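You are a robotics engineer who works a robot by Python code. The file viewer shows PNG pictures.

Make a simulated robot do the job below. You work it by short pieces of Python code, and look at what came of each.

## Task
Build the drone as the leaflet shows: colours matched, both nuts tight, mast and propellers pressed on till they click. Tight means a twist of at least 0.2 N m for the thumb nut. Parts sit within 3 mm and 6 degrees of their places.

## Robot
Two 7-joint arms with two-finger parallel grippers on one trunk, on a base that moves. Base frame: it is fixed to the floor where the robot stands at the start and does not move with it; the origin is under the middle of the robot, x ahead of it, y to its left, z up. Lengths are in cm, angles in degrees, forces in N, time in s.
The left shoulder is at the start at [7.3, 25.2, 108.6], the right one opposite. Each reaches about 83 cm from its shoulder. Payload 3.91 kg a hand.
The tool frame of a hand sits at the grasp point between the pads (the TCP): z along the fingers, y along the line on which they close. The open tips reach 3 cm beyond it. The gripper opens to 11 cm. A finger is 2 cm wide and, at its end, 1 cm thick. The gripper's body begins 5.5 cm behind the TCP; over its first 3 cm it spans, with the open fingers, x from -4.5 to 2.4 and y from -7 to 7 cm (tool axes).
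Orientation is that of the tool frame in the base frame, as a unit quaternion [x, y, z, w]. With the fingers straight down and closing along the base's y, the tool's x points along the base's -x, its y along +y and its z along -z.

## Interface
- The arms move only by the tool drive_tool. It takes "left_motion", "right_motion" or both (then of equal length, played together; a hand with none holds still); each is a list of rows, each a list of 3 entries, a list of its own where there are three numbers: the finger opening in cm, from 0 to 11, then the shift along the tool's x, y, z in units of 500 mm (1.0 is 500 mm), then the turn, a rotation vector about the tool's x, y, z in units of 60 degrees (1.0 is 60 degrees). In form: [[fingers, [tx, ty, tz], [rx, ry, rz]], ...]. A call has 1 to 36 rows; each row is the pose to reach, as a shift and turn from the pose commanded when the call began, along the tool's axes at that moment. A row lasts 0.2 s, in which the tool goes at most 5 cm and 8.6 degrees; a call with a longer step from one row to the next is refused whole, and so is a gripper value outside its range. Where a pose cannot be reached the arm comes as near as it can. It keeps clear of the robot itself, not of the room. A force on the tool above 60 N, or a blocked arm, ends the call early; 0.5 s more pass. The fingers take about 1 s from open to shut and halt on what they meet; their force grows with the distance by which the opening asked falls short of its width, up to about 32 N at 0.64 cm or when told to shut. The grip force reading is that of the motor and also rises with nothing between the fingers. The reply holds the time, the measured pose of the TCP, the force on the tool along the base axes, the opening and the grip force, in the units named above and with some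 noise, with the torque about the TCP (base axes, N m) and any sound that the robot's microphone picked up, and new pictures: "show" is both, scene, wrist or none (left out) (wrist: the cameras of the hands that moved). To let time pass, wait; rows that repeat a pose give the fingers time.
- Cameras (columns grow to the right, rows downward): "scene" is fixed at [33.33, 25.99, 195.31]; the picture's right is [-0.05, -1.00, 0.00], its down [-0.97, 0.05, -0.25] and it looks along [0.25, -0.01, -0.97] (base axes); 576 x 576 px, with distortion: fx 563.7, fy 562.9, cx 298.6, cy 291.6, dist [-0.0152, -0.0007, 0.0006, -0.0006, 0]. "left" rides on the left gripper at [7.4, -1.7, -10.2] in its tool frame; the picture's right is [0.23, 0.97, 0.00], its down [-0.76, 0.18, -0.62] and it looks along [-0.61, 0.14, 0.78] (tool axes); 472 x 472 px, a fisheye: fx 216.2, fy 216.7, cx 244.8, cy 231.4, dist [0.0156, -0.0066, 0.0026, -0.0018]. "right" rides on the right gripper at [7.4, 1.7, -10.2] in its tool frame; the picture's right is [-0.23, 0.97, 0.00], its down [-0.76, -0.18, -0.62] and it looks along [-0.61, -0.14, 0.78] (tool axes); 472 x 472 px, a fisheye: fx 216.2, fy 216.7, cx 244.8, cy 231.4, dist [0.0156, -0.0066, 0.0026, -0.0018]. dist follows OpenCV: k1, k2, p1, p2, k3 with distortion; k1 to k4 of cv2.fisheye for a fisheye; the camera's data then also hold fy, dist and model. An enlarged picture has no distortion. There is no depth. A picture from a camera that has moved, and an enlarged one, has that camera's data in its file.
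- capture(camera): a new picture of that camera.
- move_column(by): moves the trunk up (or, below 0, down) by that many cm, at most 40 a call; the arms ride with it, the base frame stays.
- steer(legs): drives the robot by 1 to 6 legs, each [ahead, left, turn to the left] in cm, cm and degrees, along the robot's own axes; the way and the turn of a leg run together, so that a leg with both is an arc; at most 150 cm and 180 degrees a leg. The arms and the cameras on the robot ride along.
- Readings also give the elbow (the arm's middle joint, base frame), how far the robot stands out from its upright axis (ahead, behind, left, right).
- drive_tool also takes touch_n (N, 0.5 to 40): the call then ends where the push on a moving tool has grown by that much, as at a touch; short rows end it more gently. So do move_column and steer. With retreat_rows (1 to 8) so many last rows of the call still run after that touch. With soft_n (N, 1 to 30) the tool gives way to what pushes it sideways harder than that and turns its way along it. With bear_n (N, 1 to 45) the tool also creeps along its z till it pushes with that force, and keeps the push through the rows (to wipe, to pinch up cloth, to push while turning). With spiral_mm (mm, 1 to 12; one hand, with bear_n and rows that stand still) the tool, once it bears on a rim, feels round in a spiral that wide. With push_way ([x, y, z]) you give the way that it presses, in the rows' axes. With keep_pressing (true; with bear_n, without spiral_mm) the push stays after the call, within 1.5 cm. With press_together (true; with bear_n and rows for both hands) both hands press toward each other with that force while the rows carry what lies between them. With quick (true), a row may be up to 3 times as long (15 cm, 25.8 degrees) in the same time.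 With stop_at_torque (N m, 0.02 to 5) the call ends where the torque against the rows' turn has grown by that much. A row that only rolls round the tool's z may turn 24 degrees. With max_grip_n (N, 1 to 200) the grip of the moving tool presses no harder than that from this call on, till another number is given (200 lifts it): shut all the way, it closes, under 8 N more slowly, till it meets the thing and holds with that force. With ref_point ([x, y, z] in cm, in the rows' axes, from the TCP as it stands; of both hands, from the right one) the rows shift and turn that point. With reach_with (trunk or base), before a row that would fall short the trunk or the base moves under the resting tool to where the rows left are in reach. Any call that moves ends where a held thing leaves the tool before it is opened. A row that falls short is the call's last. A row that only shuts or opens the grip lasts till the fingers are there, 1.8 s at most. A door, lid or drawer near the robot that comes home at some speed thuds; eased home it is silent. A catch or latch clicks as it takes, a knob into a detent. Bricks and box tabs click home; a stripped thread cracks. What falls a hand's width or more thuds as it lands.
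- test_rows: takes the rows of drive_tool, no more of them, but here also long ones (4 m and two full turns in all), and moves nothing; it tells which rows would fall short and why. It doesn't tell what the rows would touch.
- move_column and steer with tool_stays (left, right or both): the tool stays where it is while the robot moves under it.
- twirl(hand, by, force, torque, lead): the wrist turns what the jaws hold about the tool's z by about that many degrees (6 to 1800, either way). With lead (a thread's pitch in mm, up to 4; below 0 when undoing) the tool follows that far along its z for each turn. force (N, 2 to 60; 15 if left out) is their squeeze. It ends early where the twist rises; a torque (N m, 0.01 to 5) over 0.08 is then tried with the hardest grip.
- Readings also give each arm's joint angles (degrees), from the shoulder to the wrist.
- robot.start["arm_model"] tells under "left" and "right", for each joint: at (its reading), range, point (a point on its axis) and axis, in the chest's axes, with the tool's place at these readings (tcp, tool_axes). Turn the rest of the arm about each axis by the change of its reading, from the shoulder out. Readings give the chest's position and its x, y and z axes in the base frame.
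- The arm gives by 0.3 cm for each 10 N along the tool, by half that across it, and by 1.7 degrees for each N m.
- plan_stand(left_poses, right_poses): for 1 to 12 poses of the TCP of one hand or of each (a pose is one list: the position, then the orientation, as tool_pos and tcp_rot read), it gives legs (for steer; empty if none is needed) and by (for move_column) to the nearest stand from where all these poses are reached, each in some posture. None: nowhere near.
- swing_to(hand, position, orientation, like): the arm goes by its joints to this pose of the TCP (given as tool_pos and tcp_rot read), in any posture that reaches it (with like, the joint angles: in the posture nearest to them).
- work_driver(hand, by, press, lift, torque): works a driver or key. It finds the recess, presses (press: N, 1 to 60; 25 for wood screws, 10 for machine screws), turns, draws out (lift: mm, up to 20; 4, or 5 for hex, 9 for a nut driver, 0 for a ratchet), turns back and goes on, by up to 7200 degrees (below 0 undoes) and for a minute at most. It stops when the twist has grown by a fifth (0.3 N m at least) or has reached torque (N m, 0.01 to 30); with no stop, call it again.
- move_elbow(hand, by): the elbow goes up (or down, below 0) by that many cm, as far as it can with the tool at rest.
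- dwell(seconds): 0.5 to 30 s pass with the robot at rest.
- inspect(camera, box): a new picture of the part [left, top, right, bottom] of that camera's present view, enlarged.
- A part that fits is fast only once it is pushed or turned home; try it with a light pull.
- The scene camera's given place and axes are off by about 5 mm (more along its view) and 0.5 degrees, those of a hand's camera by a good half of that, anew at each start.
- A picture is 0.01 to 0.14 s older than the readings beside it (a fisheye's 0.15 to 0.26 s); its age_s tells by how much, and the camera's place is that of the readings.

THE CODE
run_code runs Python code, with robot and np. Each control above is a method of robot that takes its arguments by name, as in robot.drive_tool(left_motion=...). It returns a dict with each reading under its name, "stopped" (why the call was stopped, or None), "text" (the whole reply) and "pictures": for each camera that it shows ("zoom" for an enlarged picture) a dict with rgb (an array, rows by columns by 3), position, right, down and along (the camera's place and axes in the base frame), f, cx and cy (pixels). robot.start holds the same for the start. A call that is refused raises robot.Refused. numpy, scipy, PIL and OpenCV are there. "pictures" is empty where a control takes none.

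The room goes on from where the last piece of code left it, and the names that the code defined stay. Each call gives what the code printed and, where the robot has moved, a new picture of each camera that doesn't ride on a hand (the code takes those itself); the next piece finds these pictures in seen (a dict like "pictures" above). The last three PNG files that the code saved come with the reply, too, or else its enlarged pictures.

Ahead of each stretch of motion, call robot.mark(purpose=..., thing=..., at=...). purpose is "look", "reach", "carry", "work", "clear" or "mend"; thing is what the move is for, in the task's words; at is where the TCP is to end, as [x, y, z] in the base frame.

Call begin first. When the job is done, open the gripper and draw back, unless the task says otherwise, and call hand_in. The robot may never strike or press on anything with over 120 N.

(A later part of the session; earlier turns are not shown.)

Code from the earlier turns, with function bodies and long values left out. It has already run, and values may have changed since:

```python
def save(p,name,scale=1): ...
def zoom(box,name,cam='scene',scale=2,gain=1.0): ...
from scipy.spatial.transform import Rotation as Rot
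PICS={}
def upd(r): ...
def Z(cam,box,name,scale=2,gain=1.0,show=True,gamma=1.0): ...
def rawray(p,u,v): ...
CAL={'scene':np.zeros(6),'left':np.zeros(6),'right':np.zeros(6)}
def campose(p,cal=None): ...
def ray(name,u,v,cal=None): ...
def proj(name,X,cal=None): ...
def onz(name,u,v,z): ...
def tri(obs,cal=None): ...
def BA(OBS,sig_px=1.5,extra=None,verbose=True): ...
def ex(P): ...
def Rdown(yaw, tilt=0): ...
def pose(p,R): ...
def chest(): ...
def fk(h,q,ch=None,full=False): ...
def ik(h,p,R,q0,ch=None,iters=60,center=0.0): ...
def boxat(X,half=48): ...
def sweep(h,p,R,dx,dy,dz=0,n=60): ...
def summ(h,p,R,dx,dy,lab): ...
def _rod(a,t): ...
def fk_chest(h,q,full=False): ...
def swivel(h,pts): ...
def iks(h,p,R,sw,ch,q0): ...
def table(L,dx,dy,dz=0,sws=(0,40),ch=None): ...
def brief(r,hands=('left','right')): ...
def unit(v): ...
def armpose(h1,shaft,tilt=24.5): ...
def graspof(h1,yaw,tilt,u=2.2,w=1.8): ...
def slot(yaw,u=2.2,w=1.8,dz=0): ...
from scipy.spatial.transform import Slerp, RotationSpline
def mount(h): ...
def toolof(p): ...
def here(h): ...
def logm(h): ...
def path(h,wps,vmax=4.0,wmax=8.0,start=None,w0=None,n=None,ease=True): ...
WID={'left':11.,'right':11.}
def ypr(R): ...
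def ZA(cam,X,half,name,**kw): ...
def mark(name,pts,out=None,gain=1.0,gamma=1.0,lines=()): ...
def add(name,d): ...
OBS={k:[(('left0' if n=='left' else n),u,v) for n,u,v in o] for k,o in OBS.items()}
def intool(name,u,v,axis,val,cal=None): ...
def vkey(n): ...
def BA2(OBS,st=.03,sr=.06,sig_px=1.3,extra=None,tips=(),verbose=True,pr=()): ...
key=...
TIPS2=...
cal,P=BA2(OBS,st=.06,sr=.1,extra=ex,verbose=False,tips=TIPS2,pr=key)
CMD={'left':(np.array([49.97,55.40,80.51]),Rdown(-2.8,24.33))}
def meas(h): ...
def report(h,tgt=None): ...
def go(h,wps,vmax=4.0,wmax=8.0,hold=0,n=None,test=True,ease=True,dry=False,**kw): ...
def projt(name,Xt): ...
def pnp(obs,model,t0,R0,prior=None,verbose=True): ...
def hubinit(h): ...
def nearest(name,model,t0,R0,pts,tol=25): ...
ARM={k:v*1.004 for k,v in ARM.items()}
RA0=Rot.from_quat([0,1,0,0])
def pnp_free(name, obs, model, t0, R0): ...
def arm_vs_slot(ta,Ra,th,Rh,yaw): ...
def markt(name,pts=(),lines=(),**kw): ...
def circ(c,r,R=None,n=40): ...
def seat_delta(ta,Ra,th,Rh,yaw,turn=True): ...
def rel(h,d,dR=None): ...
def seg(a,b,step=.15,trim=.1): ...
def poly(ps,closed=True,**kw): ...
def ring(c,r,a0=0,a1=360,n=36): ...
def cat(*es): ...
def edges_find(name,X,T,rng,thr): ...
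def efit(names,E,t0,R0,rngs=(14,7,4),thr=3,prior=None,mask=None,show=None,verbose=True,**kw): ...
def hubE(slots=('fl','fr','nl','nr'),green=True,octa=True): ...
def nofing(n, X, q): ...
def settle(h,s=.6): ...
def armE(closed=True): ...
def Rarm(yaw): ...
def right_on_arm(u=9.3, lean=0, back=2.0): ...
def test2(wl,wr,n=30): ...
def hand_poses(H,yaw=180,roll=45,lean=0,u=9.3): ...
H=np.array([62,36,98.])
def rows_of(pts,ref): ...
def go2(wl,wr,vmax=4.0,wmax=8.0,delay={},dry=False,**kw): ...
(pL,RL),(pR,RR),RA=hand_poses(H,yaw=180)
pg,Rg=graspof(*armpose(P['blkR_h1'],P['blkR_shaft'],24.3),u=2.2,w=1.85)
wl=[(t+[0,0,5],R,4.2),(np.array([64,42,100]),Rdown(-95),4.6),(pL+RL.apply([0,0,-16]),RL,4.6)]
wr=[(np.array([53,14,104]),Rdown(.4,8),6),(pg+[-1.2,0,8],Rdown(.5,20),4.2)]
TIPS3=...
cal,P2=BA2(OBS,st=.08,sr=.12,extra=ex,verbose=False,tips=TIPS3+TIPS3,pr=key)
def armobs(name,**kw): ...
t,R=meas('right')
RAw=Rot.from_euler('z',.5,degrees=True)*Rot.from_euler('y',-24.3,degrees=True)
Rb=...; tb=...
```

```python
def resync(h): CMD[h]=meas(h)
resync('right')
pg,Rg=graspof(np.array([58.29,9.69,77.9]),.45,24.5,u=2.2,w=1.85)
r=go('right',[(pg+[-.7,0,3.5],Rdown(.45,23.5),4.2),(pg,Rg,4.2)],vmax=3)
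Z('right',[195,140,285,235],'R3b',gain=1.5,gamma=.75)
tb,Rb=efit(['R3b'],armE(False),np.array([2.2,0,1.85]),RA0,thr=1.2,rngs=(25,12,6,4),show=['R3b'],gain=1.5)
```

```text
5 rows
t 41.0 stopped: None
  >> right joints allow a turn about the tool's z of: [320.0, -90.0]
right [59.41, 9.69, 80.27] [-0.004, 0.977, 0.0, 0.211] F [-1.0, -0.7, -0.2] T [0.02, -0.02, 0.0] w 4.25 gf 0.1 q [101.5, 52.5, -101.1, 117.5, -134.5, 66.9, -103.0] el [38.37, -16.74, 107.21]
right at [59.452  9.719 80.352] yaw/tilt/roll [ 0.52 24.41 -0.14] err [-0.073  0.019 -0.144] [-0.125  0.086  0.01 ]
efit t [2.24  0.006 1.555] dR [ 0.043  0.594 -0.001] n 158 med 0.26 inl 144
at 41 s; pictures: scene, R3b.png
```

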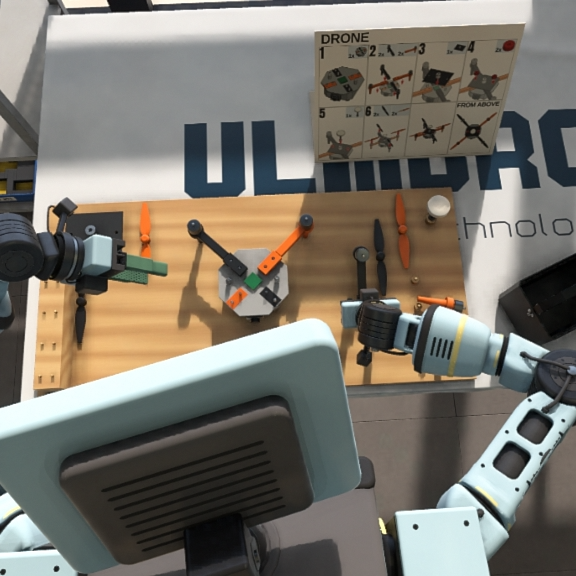

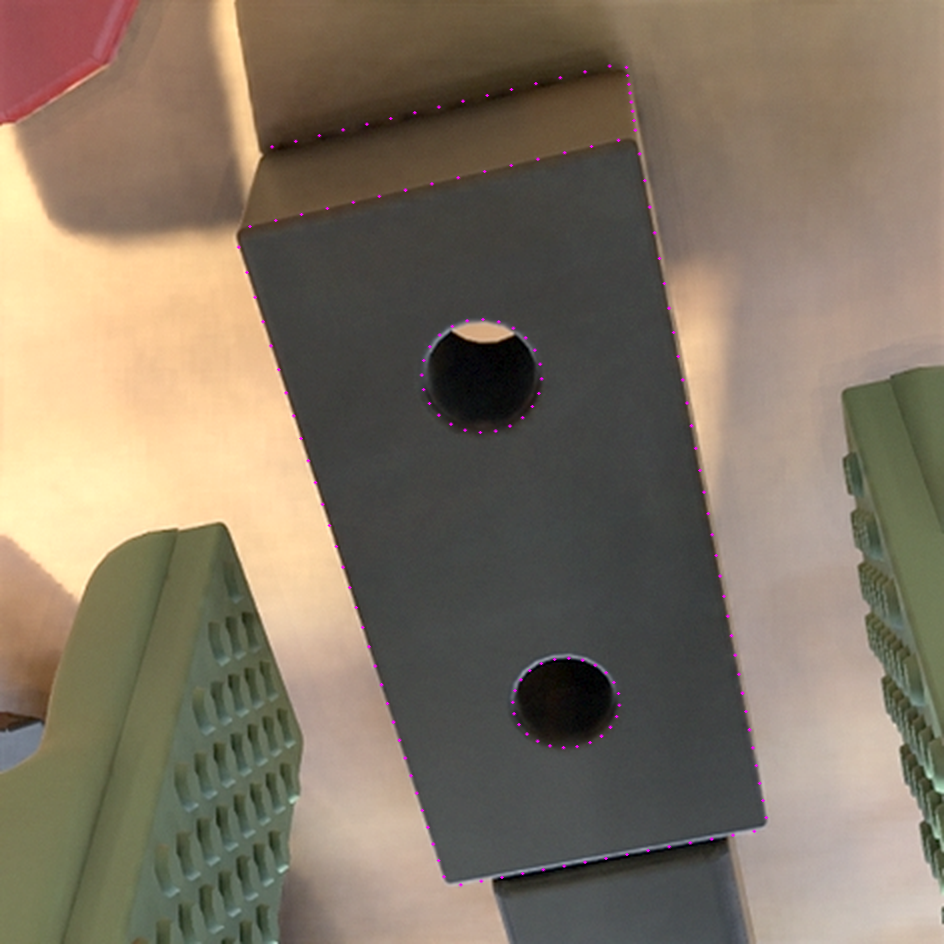

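```python
t,R=rel('right',[0,0,-.28])
pts=[(t,R,3.4),(t,R,0)]
r=robot.drive_tool(right_motion=rows_of(pts,CMD['right'])); brief(r,['right']); CMD['right']=(t,R); WID['right']=0
ps,Rs=slot(-135,u=2.24,w=1.8,dz=2.0); print(ps)
robot.mark(purpose='carry',thing='black arm',at=slot(-135)[0].tolist())
r=go('right',[(t+[.3,0,3],Rdown(0,20),0),(t+[1,3,10.5],Rdown(-20,3),0),(ps+[-.5,-2.5,4.5],Rdown(-125),0),(ps+[0,0,2],Rs,0),(ps,Rs,0)],vmax=3.5)
settle('right',.8)
Z('right',[115,35,345,265],'R4a',show=False); Z('right',[195,140,285,235],'R4b',show=False)
th,Rh=hubinit('right')
th,Rh=efit(['R4a','R4b'],hubE(('nl','nr')),th,Rh,rngs=(25,12,6,4),mask=nofing,show=['R4a'])
ta,Ra=efit(['R4b'],armE(),tb+[0,0,.28],Rb,thr=1.2,rngs=(14,7,4),show=['R4b'],gain=1.5); arm_vs_slot(ta,Ra,th,Rh,-135)
t,R=meas('right'); print(t+R.apply(th))
```

```text
t 41.7 stopped: None
  >> right joints allow a turn about the tool's z of: [320.0, -90.0]
right [59.41, 9.64, 80.55] [-0.004, 0.978, 0.0, 0.21] F [-0.1, 1.0, -0.4] T [-0.03, 0.07, 0.0] w 2.34 gf 31.6 q [101.8, 52.6, -100.9, 117.7, -134.1, 67.2, -103.2] el [38.32, -16.73, 107.13]
[60.932 28.433 87.212]
21 rows
t 46.3 stopped: None
  >> right joints allow a turn about the tool's z of: [150.0, -200.0]
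right [61.09, 28.7, 87.07] [0.924, 0.382, 0.002, 0.001] F [0.0, -0.4, -1.5] T [0.04, -0.04, -0.01] w 2.34 gf 31.7 q [105.8, 18.3, -88.6, 89.7, -100.5, 87.8, 26.8] el [48.58, -0.14, 107.82]
right at [61.153 28.669 87.086] yaw/tilt/roll [-135.07   -0.18    0.18] err [ 0.22   0.236 -0.127] [-0.    -0.25  -0.069]
right at [61.148 28.645 87.127] yaw/tilt/roll [-134.99   -0.17    0.17] err [ 0.216  0.212 -0.086] [-0.005 -0.242  0.011]
efit t [ 5.633 -0.019  4.975] dR [-0.127 -0.115 -0.151] n 236 med 0.29 inl 219
efit t [2.282 0.019 1.708] dR [0.693 0.814 0.508] n 118 med 0.58 inl 97
h1 bottom minus pin foot (along, across, up) [-0.472  0.012  1.906]
h2 bottom minus pin foot (along, across, up) [-0.473 -0.016  1.835]
turn of arm in slot axes (roll,pitch,yaw) [-0.686  1.692 -0.648]
[65.138 32.642 82.168]
at 47 s; pictures: scene, R4a.png, R4b.png
```

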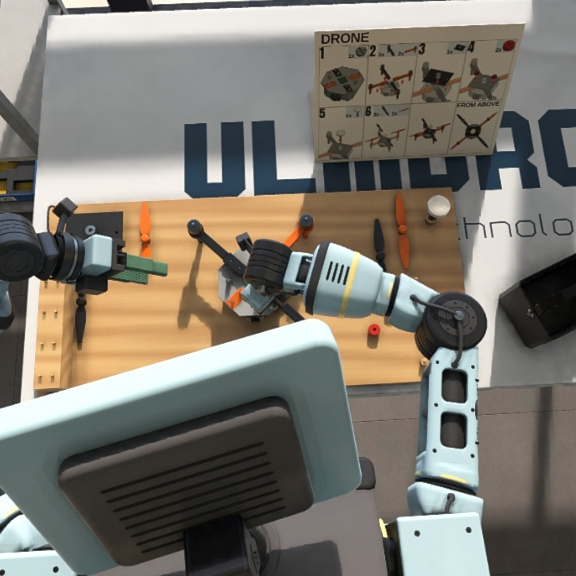

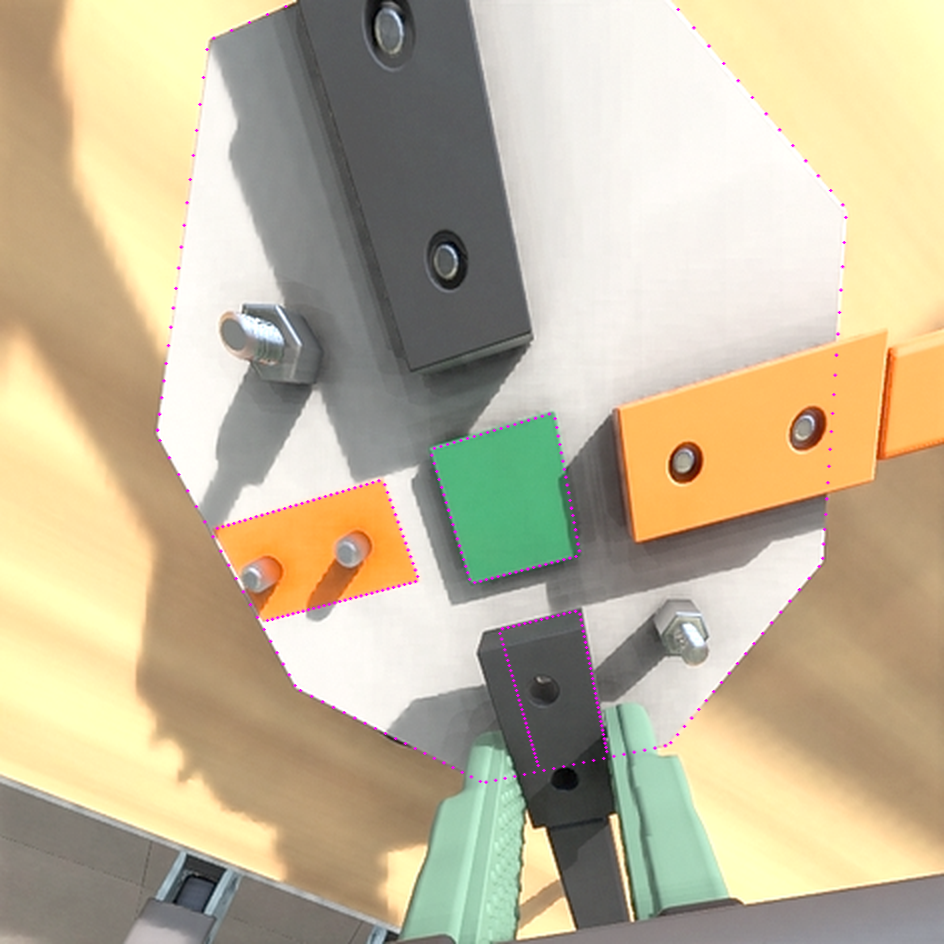

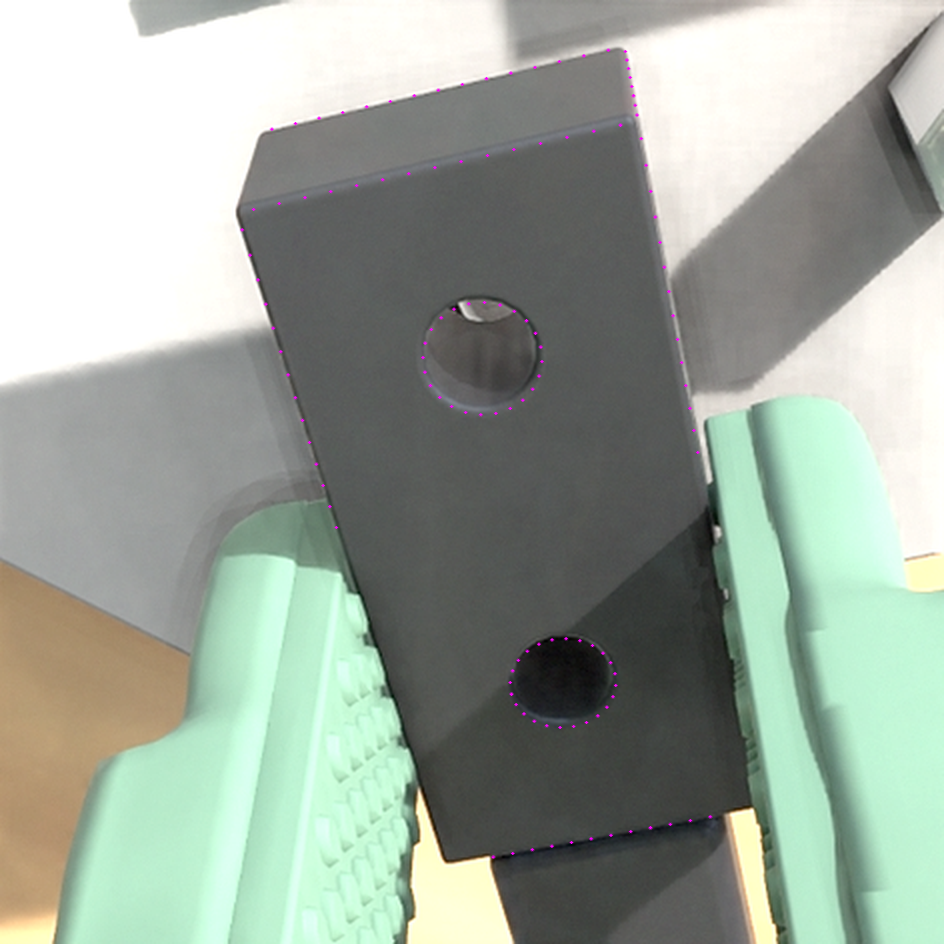

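```python
oa={'c1':(637,117),'c2':(237,210),'b1':(625,47),'b2':(260,133),'h1':(481,353),'h2':(562,679),'c4':(445,863)}
ta,Ra=pnp({'R4b':oa},ARM,np.array([2.25,0,1.8]),RA0); arm_vs_slot(ta,Ra,th,Rh,-135)
d,dR,up=seat_delta(ta,Ra,th,Rh,-135,turn=False); hgt=-d@up; print(d,hgt)
r=go('right',[(*rel('right',d+up*1.4),0)],n=2,ease=False); settle('right',.5)
Z('right',[115,35,345,265],'R5a',show=False); Z('right',[195,140,285,235],'R5b',show=False)
th,Rh=efit(['R5a','R5b'],hubE(('nl','nr')),th-(d+up*1.4),Rh,rngs=(14,7,4),mask=nofing); arm_vs_slot(ta,Ra,th,Rh,-135)
```

```text
pnp t [2.26  0.011 1.821] dR [0.331 0.561 0.347] rms 1.51 sd [0.007 0.004 0.021] [0.276 0.195 0.097] []
h1 bottom minus pin foot (along, across, up) [-0.431  0.012  1.793]
h2 bottom minus pin foot (along, across, up) [-0.432 -0.008  1.757]
turn of arm in slot axes (roll,pitch,yaw) [-0.284  0.844 -0.487]
[-0.44  -0.003  1.773] 1.774890101660263
2 rows
t 47.9 stopped: None
  >> right joints allow a turn about the tool's z of: [150.0, -200.0]
right [60.64, 28.36, 86.75] [0.924, 0.382, 0.002, 0.001] F [0.8, -0.1, -0.2] T [0.03, -0.07, -0.02] w 2.34 gf 31.6 q [106.5, 19.1, -89.8, 91.0, -100.0, 86.9, 27.6] el [48.52, -0.34, 107.68]
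right at [60.718 28.363 86.712] yaw/tilt/roll [-135.06   -0.14    0.14] err [ 0.093  0.236 -0.128] [ 0.002 -0.195 -0.059]
right at [60.722 28.363 86.712] yaw/tilt/roll [-135.06   -0.14    0.13] err [ 0.097  0.236 -0.128] [ 0.003 -0.19  -0.061]
efit t [6.152 0.039 4.588] dR [-0.018 -0.196 -0.043] n 259 med 0.27 inl 241
h1 bottom minus pin foot (along, across, up) [ 0.09  -0.049  1.389]
h2 bottom minus pin foot (along, across, up) [ 0.089 -0.071  1.346]
turn of arm in slot axes (roll,pitch,yaw) [-0.302  1.04  -0.529]
at 48 s; pictures: scene, 185_zoom.png, 186_zoom.png
```

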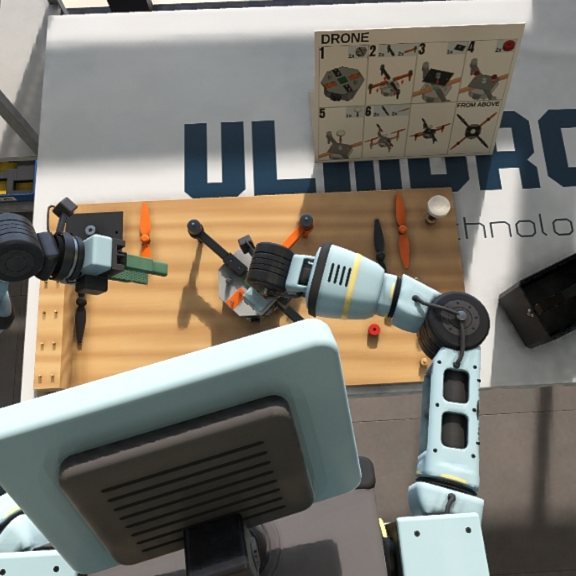

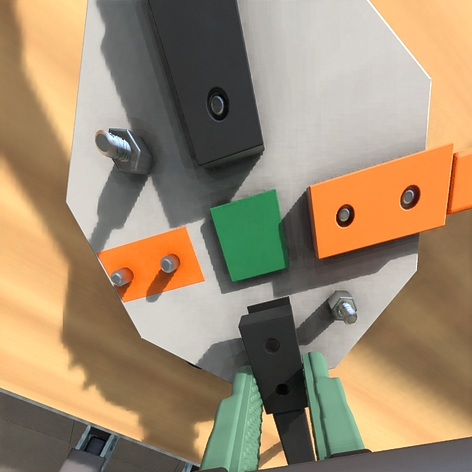

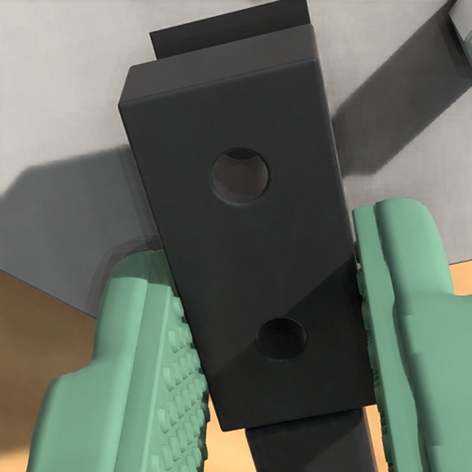

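```python
d,dR,up=seat_delta(ta,Ra,th,Rh,-135,turn=False); hgt=-d@up; lat=d+up*hgt; m0=meas('right')[0]
r=go('right',[(*rel('right',lat*.8-up*.2),0),(*rel('right',lat*.8-up*(hgt+.25)),0)],vmax=.25,touch_n=6)
print('went',meas('right')[0]-m0)
Z('right',[115,35,345,265],'R6a',show=False); Z('right',[195,140,285,235],'R6b',gain=1.5,gamma=.75)
t6,R6=efit(['R6a','R6b'],hubE(('nl','nr')),th+[0,0,meas('right')[0][2]-m0[2]],Rh,rngs=(20,10,4),mask=nofing); arm_vs_slot(ta,Ra,t6,R6,-135)
```

```text
9 rows
t 50.6 stopped: None
  >> right joints allow a turn about the tool's z of: [160.0, -200.0]
right [60.71, 28.3, 85.38] [0.924, 0.382, -0.002, 0.002] F [1.5, 1.9, 3.7] T [-0.13, 0.12, 0.01] w 2.34 gf 32.1 q [105.4, 18.7, -90.5, 89.7, -100.8, 86.1, 26.9] el [48.43, 0.25, 107.11]
right at [60.751 28.335 85.417] yaw/tilt/roll [-135.02    0.29    0.09] err [0.051 0.199 0.196] [-0.268  0.139 -0.015]
went [ 0.028 -0.028 -1.295]
efit t [ 6.101 -0.006  3.277] dR [0.07  0.435 0.094] n 231 med 0.31 inl 207
h1 bottom minus pin foot (along, across, up) [0.027 0.003 0.108]
h2 bottom minus pin foot (along, across, up) [ 0.027 -0.015  0.083]
turn of arm in slot axes (roll,pitch,yaw) [-0.232  0.605 -0.436]
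at 51 s; pictures: scene, R6b.png
```

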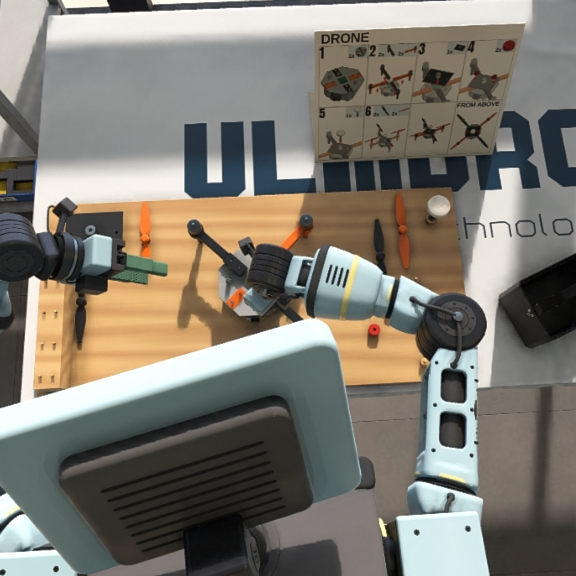

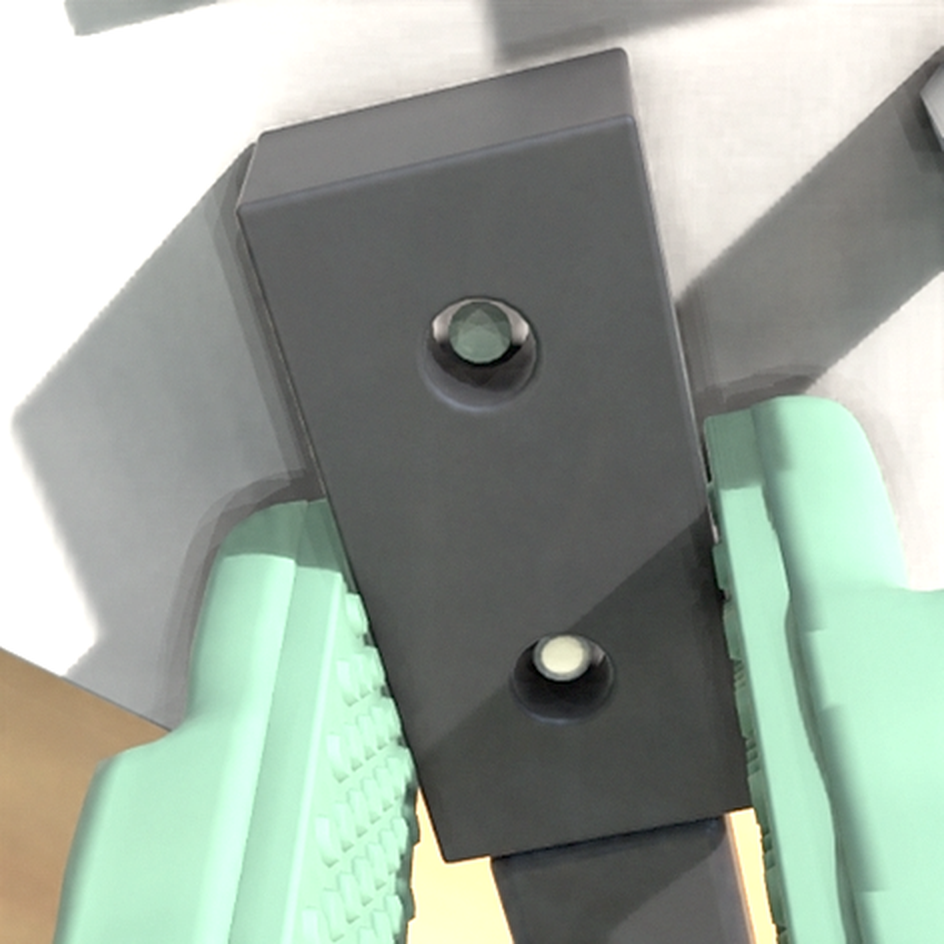

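```python
robot.mark(purpose='clear',thing='black arm',at=(CMD['right'][0]+[0,0,5]).tolist())
t,R=CMD['right']; r=go('right',[(t+[0,0,.05],R,3.7)],n=1,ease=False,test=False)
Z('right',[195,140,285,235],'R7b',gain=1.5,gamma=.75)
def kabsch(A,B):
    A=np.array(A);B=np.array(B); R,_=Rot.align_vectors(B-B.mean(0),A-A.mean(0)); t=B.mean(0)-R.apply(A.mean(0)); return t,R,np.linalg.norm(t+R.apply(A)-B,axis=1)
M={'orR_h1':[0,0,-1.345],'orR_h2':[2.4,0,-1.345],'orR_c1':ARM['b1'],'orR_c2':ARM['c1'],'orR_c3':ARM['c3']+[0,0,-1.345],'orR_c4':ARM['c3'],'orR_c5':ARM['b2'],'orR_shaft':ARM['shaft']}
tO,RO,e=kabsch(list(M.values()),[P2[k] for k in M]); print(tO,RO.as_matrix(),e)
pr,Rr=right_on_arm(); pgO,RgO=tO+RO.apply(pr),RO*Rr; print(pgO,ypr(RgO),'beam centre',tO+RO.apply([9.3,0,-.67]),'foot',tO+RO.apply([12.7,0,-7.4]))
```

```text
1 rows
t 51.1 stopped: None
  >> right joints allow a turn about the tool's z of: [160.0, -200.0]
right [60.75, 28.38, 85.28] [0.924, 0.383, 0.001, 0.002] F [-0.3, -0.6, 2.3] T [0.02, 0.04, 0.0] w 3.75 gf 0.1 q [105.2, 18.7, -90.6, 90.0, -101.2, 85.8, 27.1] el [48.43, 0.25, 107.11]
right at [60.779 28.338 85.294] yaw/tilt/roll [-134.99    0.01    0.23] err [0.079 0.202 0.023] [-0.172 -0.157  0.012]
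[46.831 -6.256 77.472] [[ 0.968 -0.058 -0.244]
 [-0.246 -0.026 -0.969]
 [ 0.05   0.998 -0.039]] [0.044 0.075 0.044 0.118 0.041 0.036 0.141 0.075]
[55.881 -7.943 79.96 ] [-14.25   2.87   2.24] beam centre [55.997 -7.892 77.964] foot [60.93  -2.207 78.397]
at 51 s; pictures: scene, R7b.png
```

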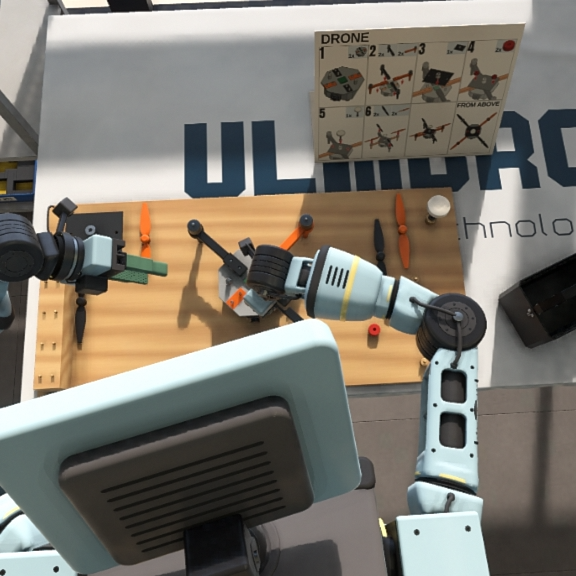

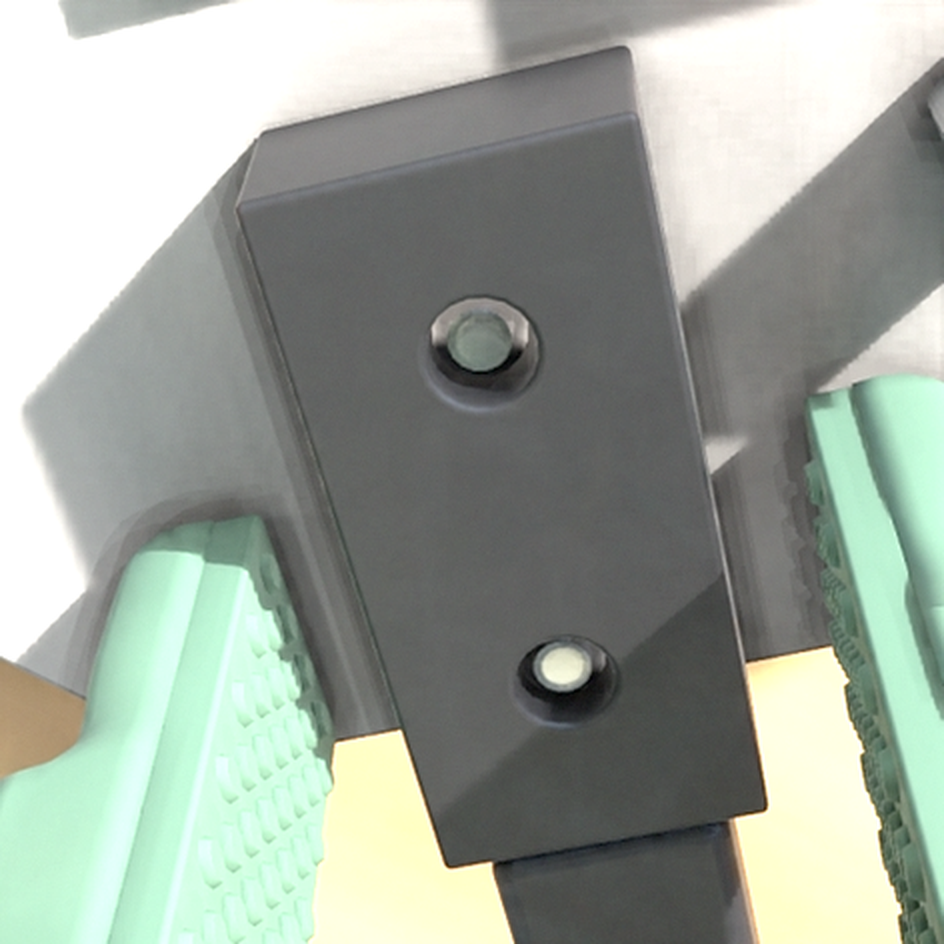

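```python
resync('right'); t,R=CMD['right']
robot.mark(purpose='reach',thing='orange arm',at=pgO.tolist())
r=go('right',[(t+[0,0,4],R,3.7),(np.array([59.5,17,93]),Rdown(-100),3.7),(pgO+[0,2,10],Rdown(-20),3.5),(pgO+[0,0,6],RgO,3.5)],vmax=4.2)
settle('right',.5)
Z('right',[150,40,330,240],'R8a',gain=1.0,gamma=.9); save(PICS['right'],'right.png',2)
t,R=meas('right'); mark('R8a',[tO+RO.apply(v) for v in ARM.values()]+[tO+RO.apply(v) for v in M.values()])
```

```text
19 rows
t 55.4 stopped: None
  >> right joints allow a turn about the tool's z of: [300.0, -40.0]
right [55.79, -8.18, 85.5] [0.123, 0.992, 0.016, 0.028] F [-1.1, 0.0, 0.8] T [0.02, -0.02, 0.02] w 3.58 gf 0.0 q [102.5, 74.4, -89.4, 108.3, -98.7, 75.2, -130.5] el [28.49, -23.06, 110.72]
right at [55.82  -8.141 85.533] yaw/tilt/roll [-14.28   2.95   2.19] err [-0.061 -0.198 -0.427] [-0.067 -0.066 -0.034]
right at [55.863 -8.158 85.569] yaw/tilt/roll [-14.38   2.96   2.19] err [-0.018 -0.214 -0.391] [-0.068 -0.068 -0.135]
at 56 s; pictures: scene, right.png, R8a.png
```

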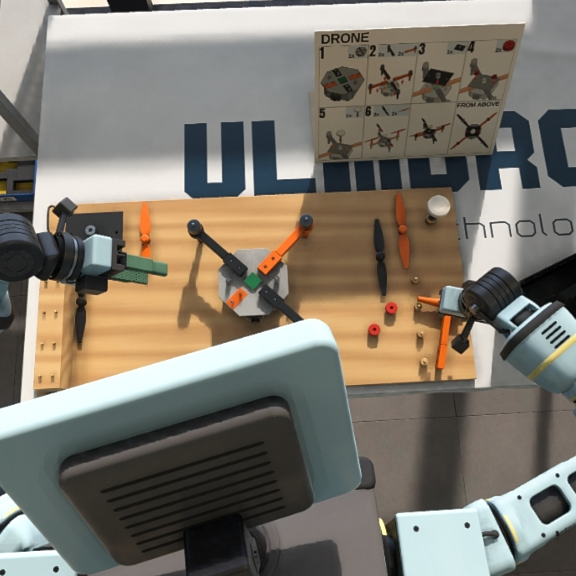

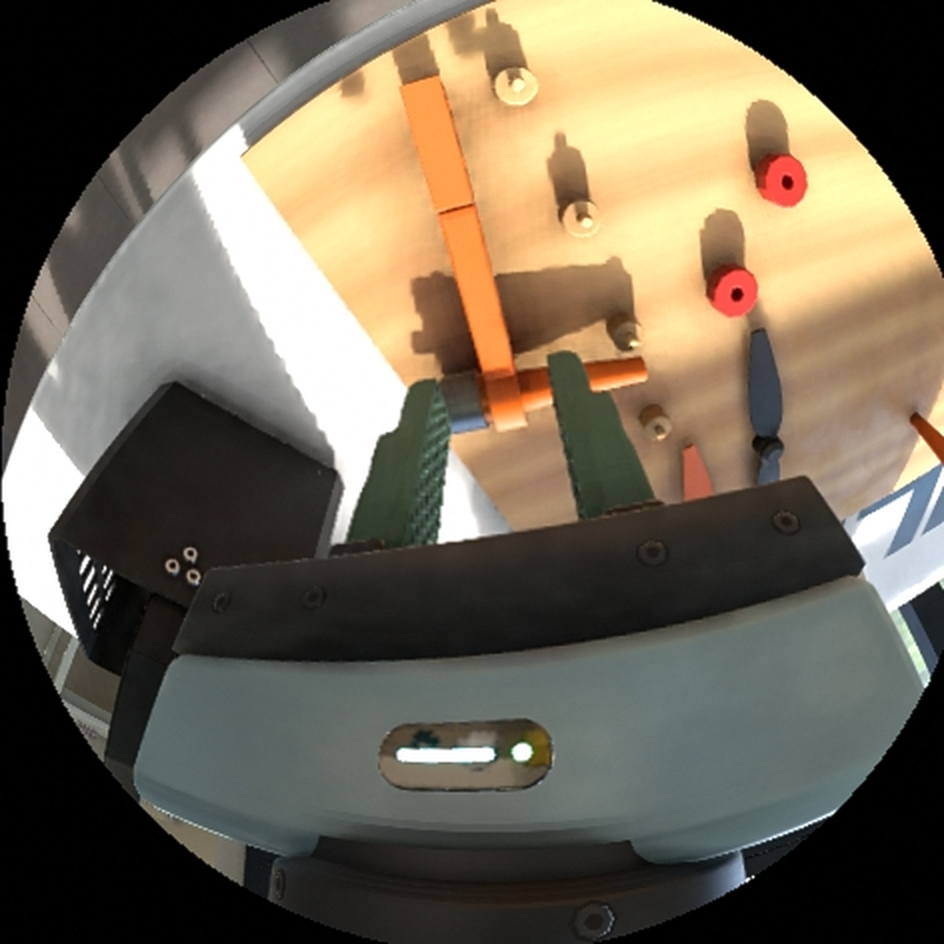

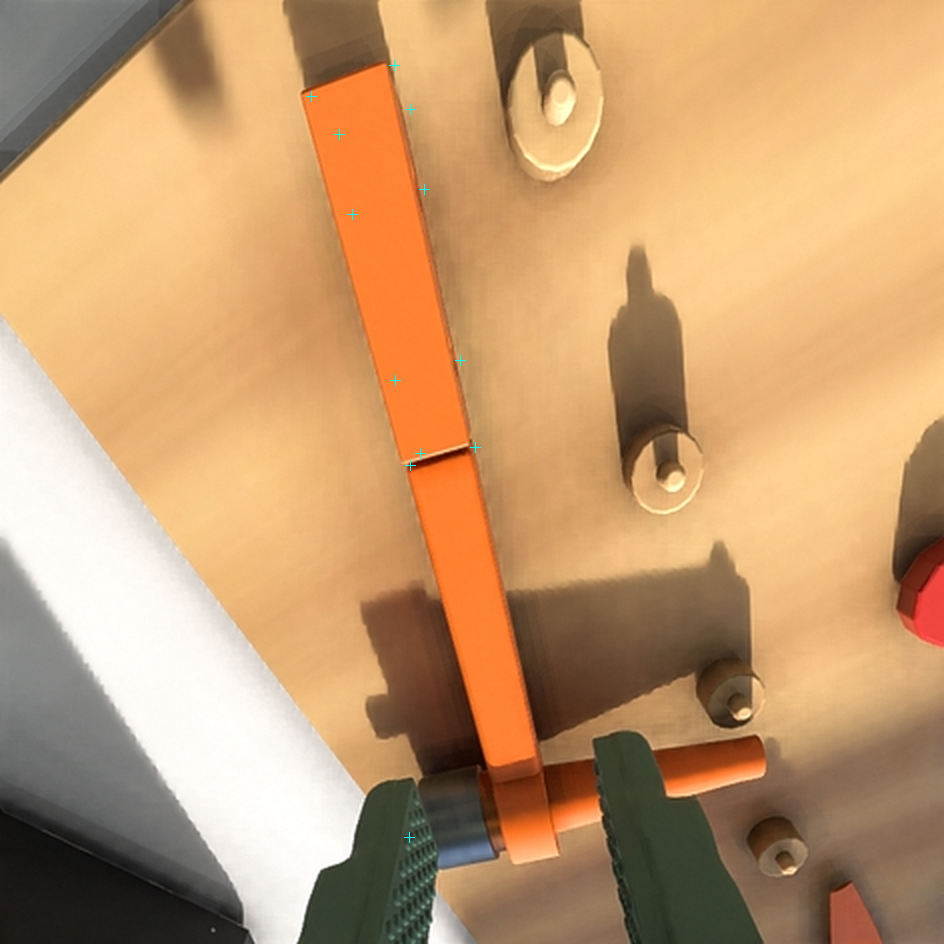

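```python
resync('right')
tgt=pgO+[-.03,-.12,0]
r=go('right',[(tgt,RgO,3.3)],vmax=2.5)
Z('right',[150,40,330,240],'R9a',gain=1.0,gamma=.9)
```

```text
4 rows
t 57.2 stopped: None
  >> right joints allow a turn about the tool's z of: [300.0, -40.0]
right [55.76, -7.78, 80.06] [0.125, 0.992, 0.018, 0.028] F [0.5, 0.7, -0.4] T [0.02, -0.05, 0.0] w 3.38 gf 0.0 q [100.0, 71.8, -94.9, 105.2, -101.7, 67.5, -129.6] el [29.35, -22.66, 109.68]
right at [55.808 -7.757 80.079] yaw/tilt/roll [-14.48   2.93   2.43] err [-0.043  0.306  0.119] [ 0.168 -0.097 -0.23 ]
at 57 s; pictures: scene, R9a.png
```

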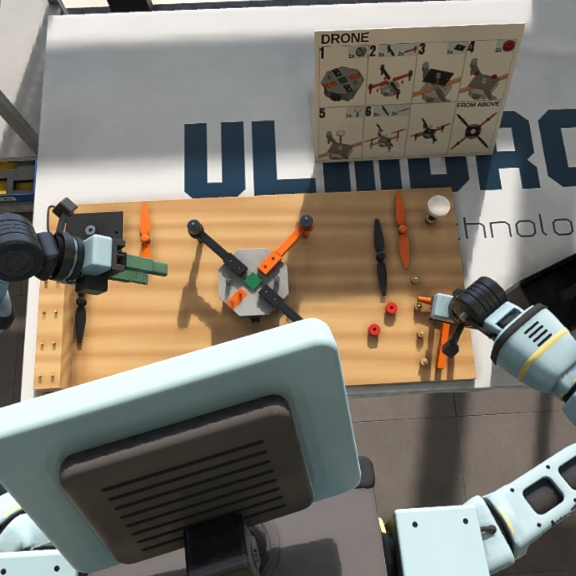

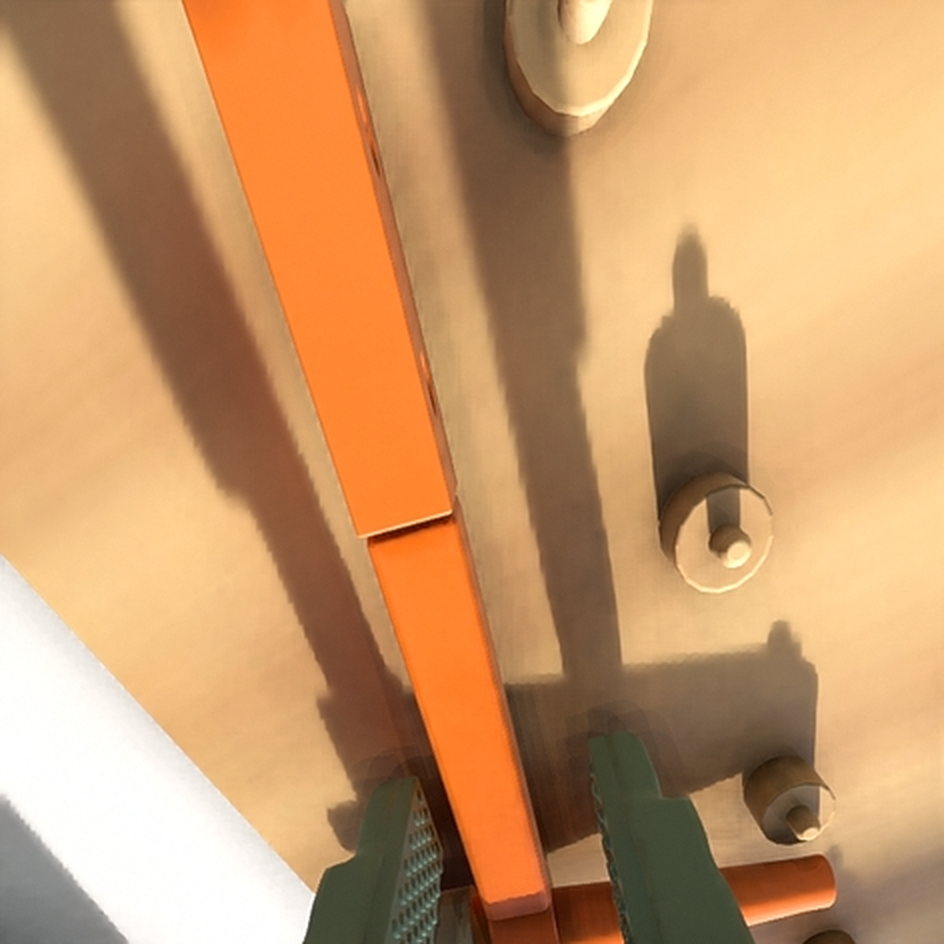

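```python
t,R=rel('right',[0,-.2,0])
r=robot.drive_tool(right_motion=rows_of([(t,R,2.8),(t,R,0)],CMD['right'])); brief(r,['right']); CMD['right']=(t,R); WID['right']=0
(pL,RL),(pR,RR),RA=hand_poses(H,yaw=180)
Rmid=Slerp([0,1],Rot.concatenate([Rdown(-110),RR]))(.0)
wr=[(t+[0,0,5],R,0),(np.array([56,0,96]),Rdown(-45),0),(np.array([54,18,100]),Rdown(-130)*Rot.from_euler('x',0,degrees=True),0),(pR,RR,0)]
pts,_=path('right',wr,start=CMD['right'])
pr,Rr=right_on_arm()
for p,R_,w in pts[::2]:
    RAi=R_*Rr.inv(); Hi=p-RAi.apply(pr); print(p,'root',Hi,'foot',Hi+RAi.apply([12.7,0,-7.5]),'shaft',Hi+RAi.apply([12.7,0,3]))
go('right',wr,dry=True)
```

```text
t 57.9 stopped: None
  >> right joints allow a turn about the tool's z of: [300.0, -40.0]
right [55.63, -7.94, 80.16] [0.125, 0.992, 0.018, 0.029] F [0.5, 0.0, -0.3] T [-0.02, 0.01, 0.0] w 1.31 gf 32.5 q [100.0, 72.1, -94.7, 105.0, -101.6, 67.5, -130.1] el [29.21, -22.84, 109.51]
[55.802 -8.257 81.919] root [46.752 -6.57  79.431] foot [60.876 -2.423 80.36 ] shaft [ 58.314 -12.598  79.951]
[55.848 -6.851 89.265] root [47.157 -3.682 86.946] foot [61.79  -1.946 87.581] shaft [ 57.562 -11.552  87.268]
[55.98  -1.769 94.934] root [48.353  3.564 92.853] foot [62.943  1.408 93.028] shaft [56.34  -6.755 92.926]
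[55.949  2.246 96.859] root [50.023  9.445 94.859] foot [63.487  3.423 94.859] shaft [54.922 -2.65  94.859]
[55.685  5.651 98.036] root [51.933 14.187 96.036] foot [63.259  4.74  96.036] shaft [53.368  1.216 96.036]
[55.267  8.864 98.937] root [53.971 18.097 96.937] foot [62.311  5.933 96.937] shaft [51.835  5.223 96.937]
[54.781 12.026 99.563] root [56.037 21.265 97.563] foot [60.766  7.295 97.563] shaft [50.49   9.453 97.563]
[54.308 15.279 99.915] root [58.022 23.831 97.915] foot [58.786  9.102 97.915] shaft [49.481 13.966 97.915]
[53.929 18.764 99.999] root [59.673 26.155 98.18 ] foot [56.645 11.728 97.689] shaft [48.894 18.8   98.082]
[53.603 22.429 99.958] root [60.586 28.824 98.826] foot [54.7   15.544 96.271] shaft [48.566 23.75  98.571]
[53.289 26.218 99.809] root [61.328 31.294 99.069] foot [52.747 20.026 94.953] shaft [48.543 28.682 99.154]
[52.988 30.116 99.49 ] root [61.819 33.652 98.815] foot [50.908 25.111 93.761] shaft [48.801 33.5   99.713]
[52.742 33.507 99.04 ] root [61.994 35.644 98.16 ] foot [49.522 29.832 92.849] shaft [ 49.212  37.443 100.075]
NOT MOVED: 26 every row is in reach
at 58 s; pictures: scene
```

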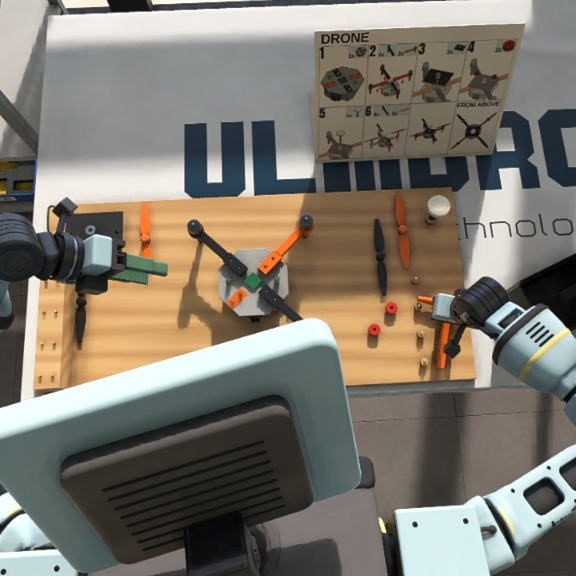

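```python
robot.mark(purpose='carry',thing='orange arm',at=pR.tolist())
r=go('right',wr); settle('right',.6)
ZA('left',H+RA.apply([5,0,0]),62,'L11a',gain=1.1,gamma=.85); save(PICS['left'],'left.png',2)
mark('L11a',[H+RA.apply(v) for v in ARM.values()])
```

```text
26 rows
t 63.5 stopped: None
  >> right joints allow a turn about the tool's z of: [90.0, -250.0]
right [52.72, 34.37, 99.3] [0.922, 0.002, -0.003, -0.387] F [0.2, -0.1, -1.0] T [-0.02, -0.02, 0.0] w 1.31 gf 32.0 q [104.4, 35.2, -77.7, 117.3, -88.1, 54.3, 78.4] el [45.11, -8.57, 108.31]
right at [52.759 34.339 99.367] yaw/tilt/roll [-179.62    0.21  -45.51] err [0.059 0.227 0.426] [0.504 0.214 0.377]
right at [52.746 34.303 99.357] yaw/tilt/roll [-179.6     0.21  -45.48] err [0.046 0.191 0.417] [0.478 0.211 0.402]
at 64 s; pictures: scene, left.png, L11a.png
```

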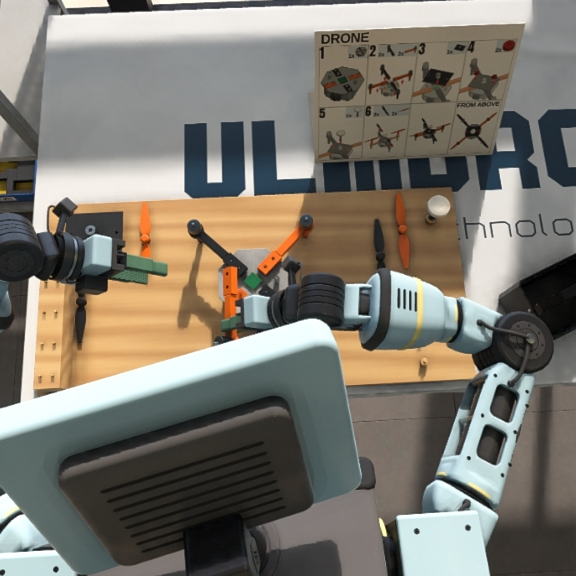

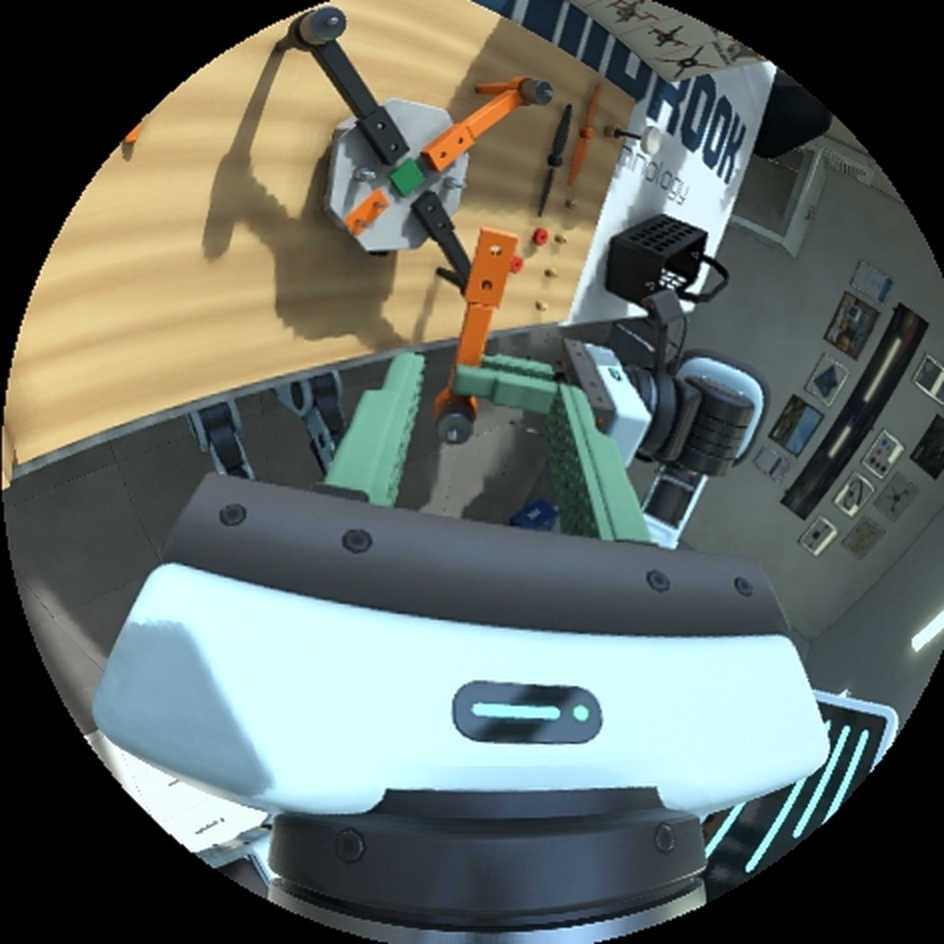

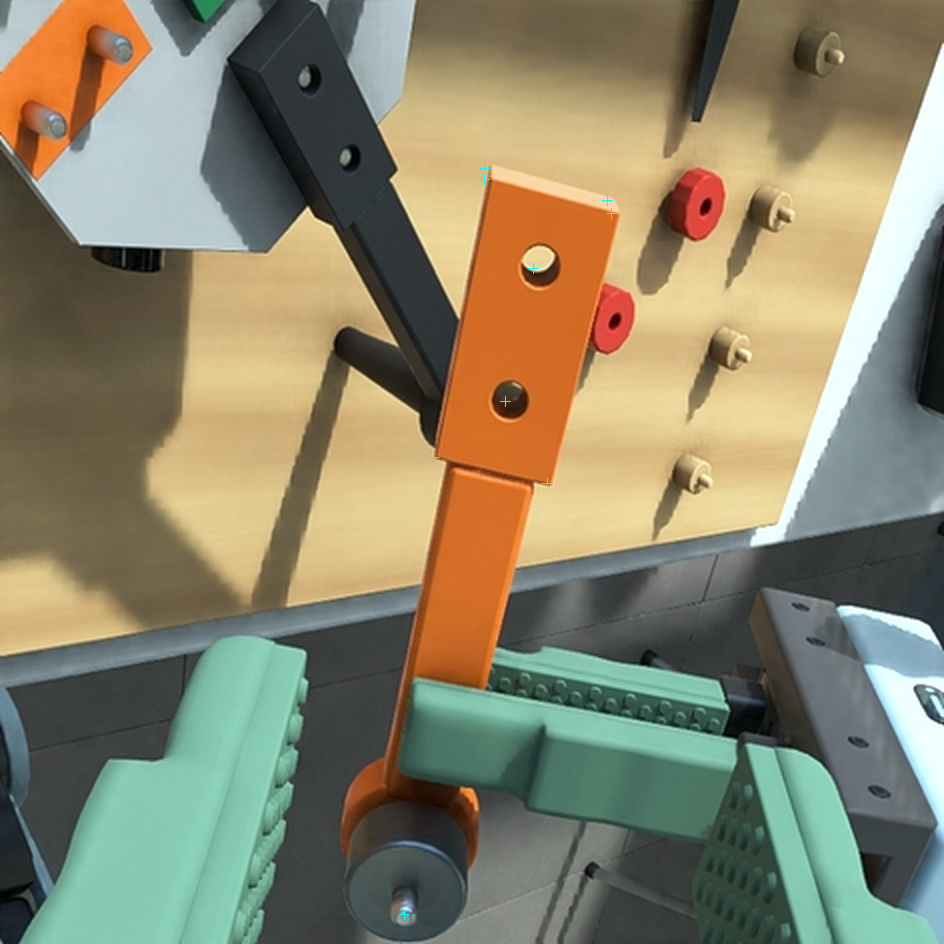

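```python
t,R=meas('left')
tb,Rb=pnp({'L11a':dict(h1=(540,266),h2=(510,400),c1=(620,215),c2=(491,179),c3=(550,485),c4=(435,457),shaft=(403,915))},ARM,R.inv().apply(H-t),R.inv()*RA)
print('world',t+R.apply(tb),np.degrees((RA.inv()*R*Rb).as_rotvec()))
tr_,Rr_=meas('right'); RAi=Rr_*Rr.inv(); print('from right hand',tr_-RAi.apply(pr),np.degrees((RA.inv()*RAi).as_rotvec()))
robot.mark(purpose='reach',thing='orange arm',at=pL.tolist())
resync('left')
dR=Rb*RA0.inv()
r=go('left',[(*rel('left',tb+Rb.apply([2.2,0,1.85+3.0]),dR),4.4)],vmax=3.5); settle('left',.5)
Z('left',[205,110,295,205],'L12b',show=False); ZA('left',H+RA.apply([5,0,0]),85,'L12a',gain=1.1,gamma=.85)
tb,Rb=efit(['L12b'],armE(False),np.array([2.2,0,4.85]),RA0,thr=1.2,rngs=(30,14,7,4),show=['L12b'],prior=[9,9,9,.05,.05,9])
```

```text
pnp t [ 2.338 -0.037 17.626] dR [1.169 0.803 0.843] rms 1.28 sd [0.037 0.015 0.202] [0.928 1.079 0.221] []
world [62.068 36.129 98.319] [-1.168  0.808 -0.84 ]
from right hand [62.029 36.264 98.399] [-0.478  0.135  0.433]
6 rows
t 65.8 stopped: None
  >> left joints allow a turn about the tool's z of: [50.0, -330.0]
left [59.91, 39.55, 101.45] [0.927, -0.004, 0.006, 0.376] F [-0.1, -0.1, 0.3] T [0.04, 0.0, -0.02] w 4.47 gf 0.0 q [109.5, 41.6, -78.0, 104.9, 108.1, -59.3, -122.9] el [42.82, 78.37, 110.9]
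left at [ 59.858  39.551 101.528] yaw/tilt/roll [179.79  -0.89  44.14] err [ 0.058  0.062 -0.244] [-0.306  0.278 -0.181]
left at [ 59.859  39.545 101.559] yaw/tilt/roll [179.76  -0.97  44.15] err [ 0.059  0.056 -0.213] [-0.316  0.197 -0.213]
efit t [2.132 0.142 4.645] dR [-0.008  0.765  0.133] n 151 med 0.32 inl 125
at 66 s; pictures: scene, L12a.png, L12b.png
```

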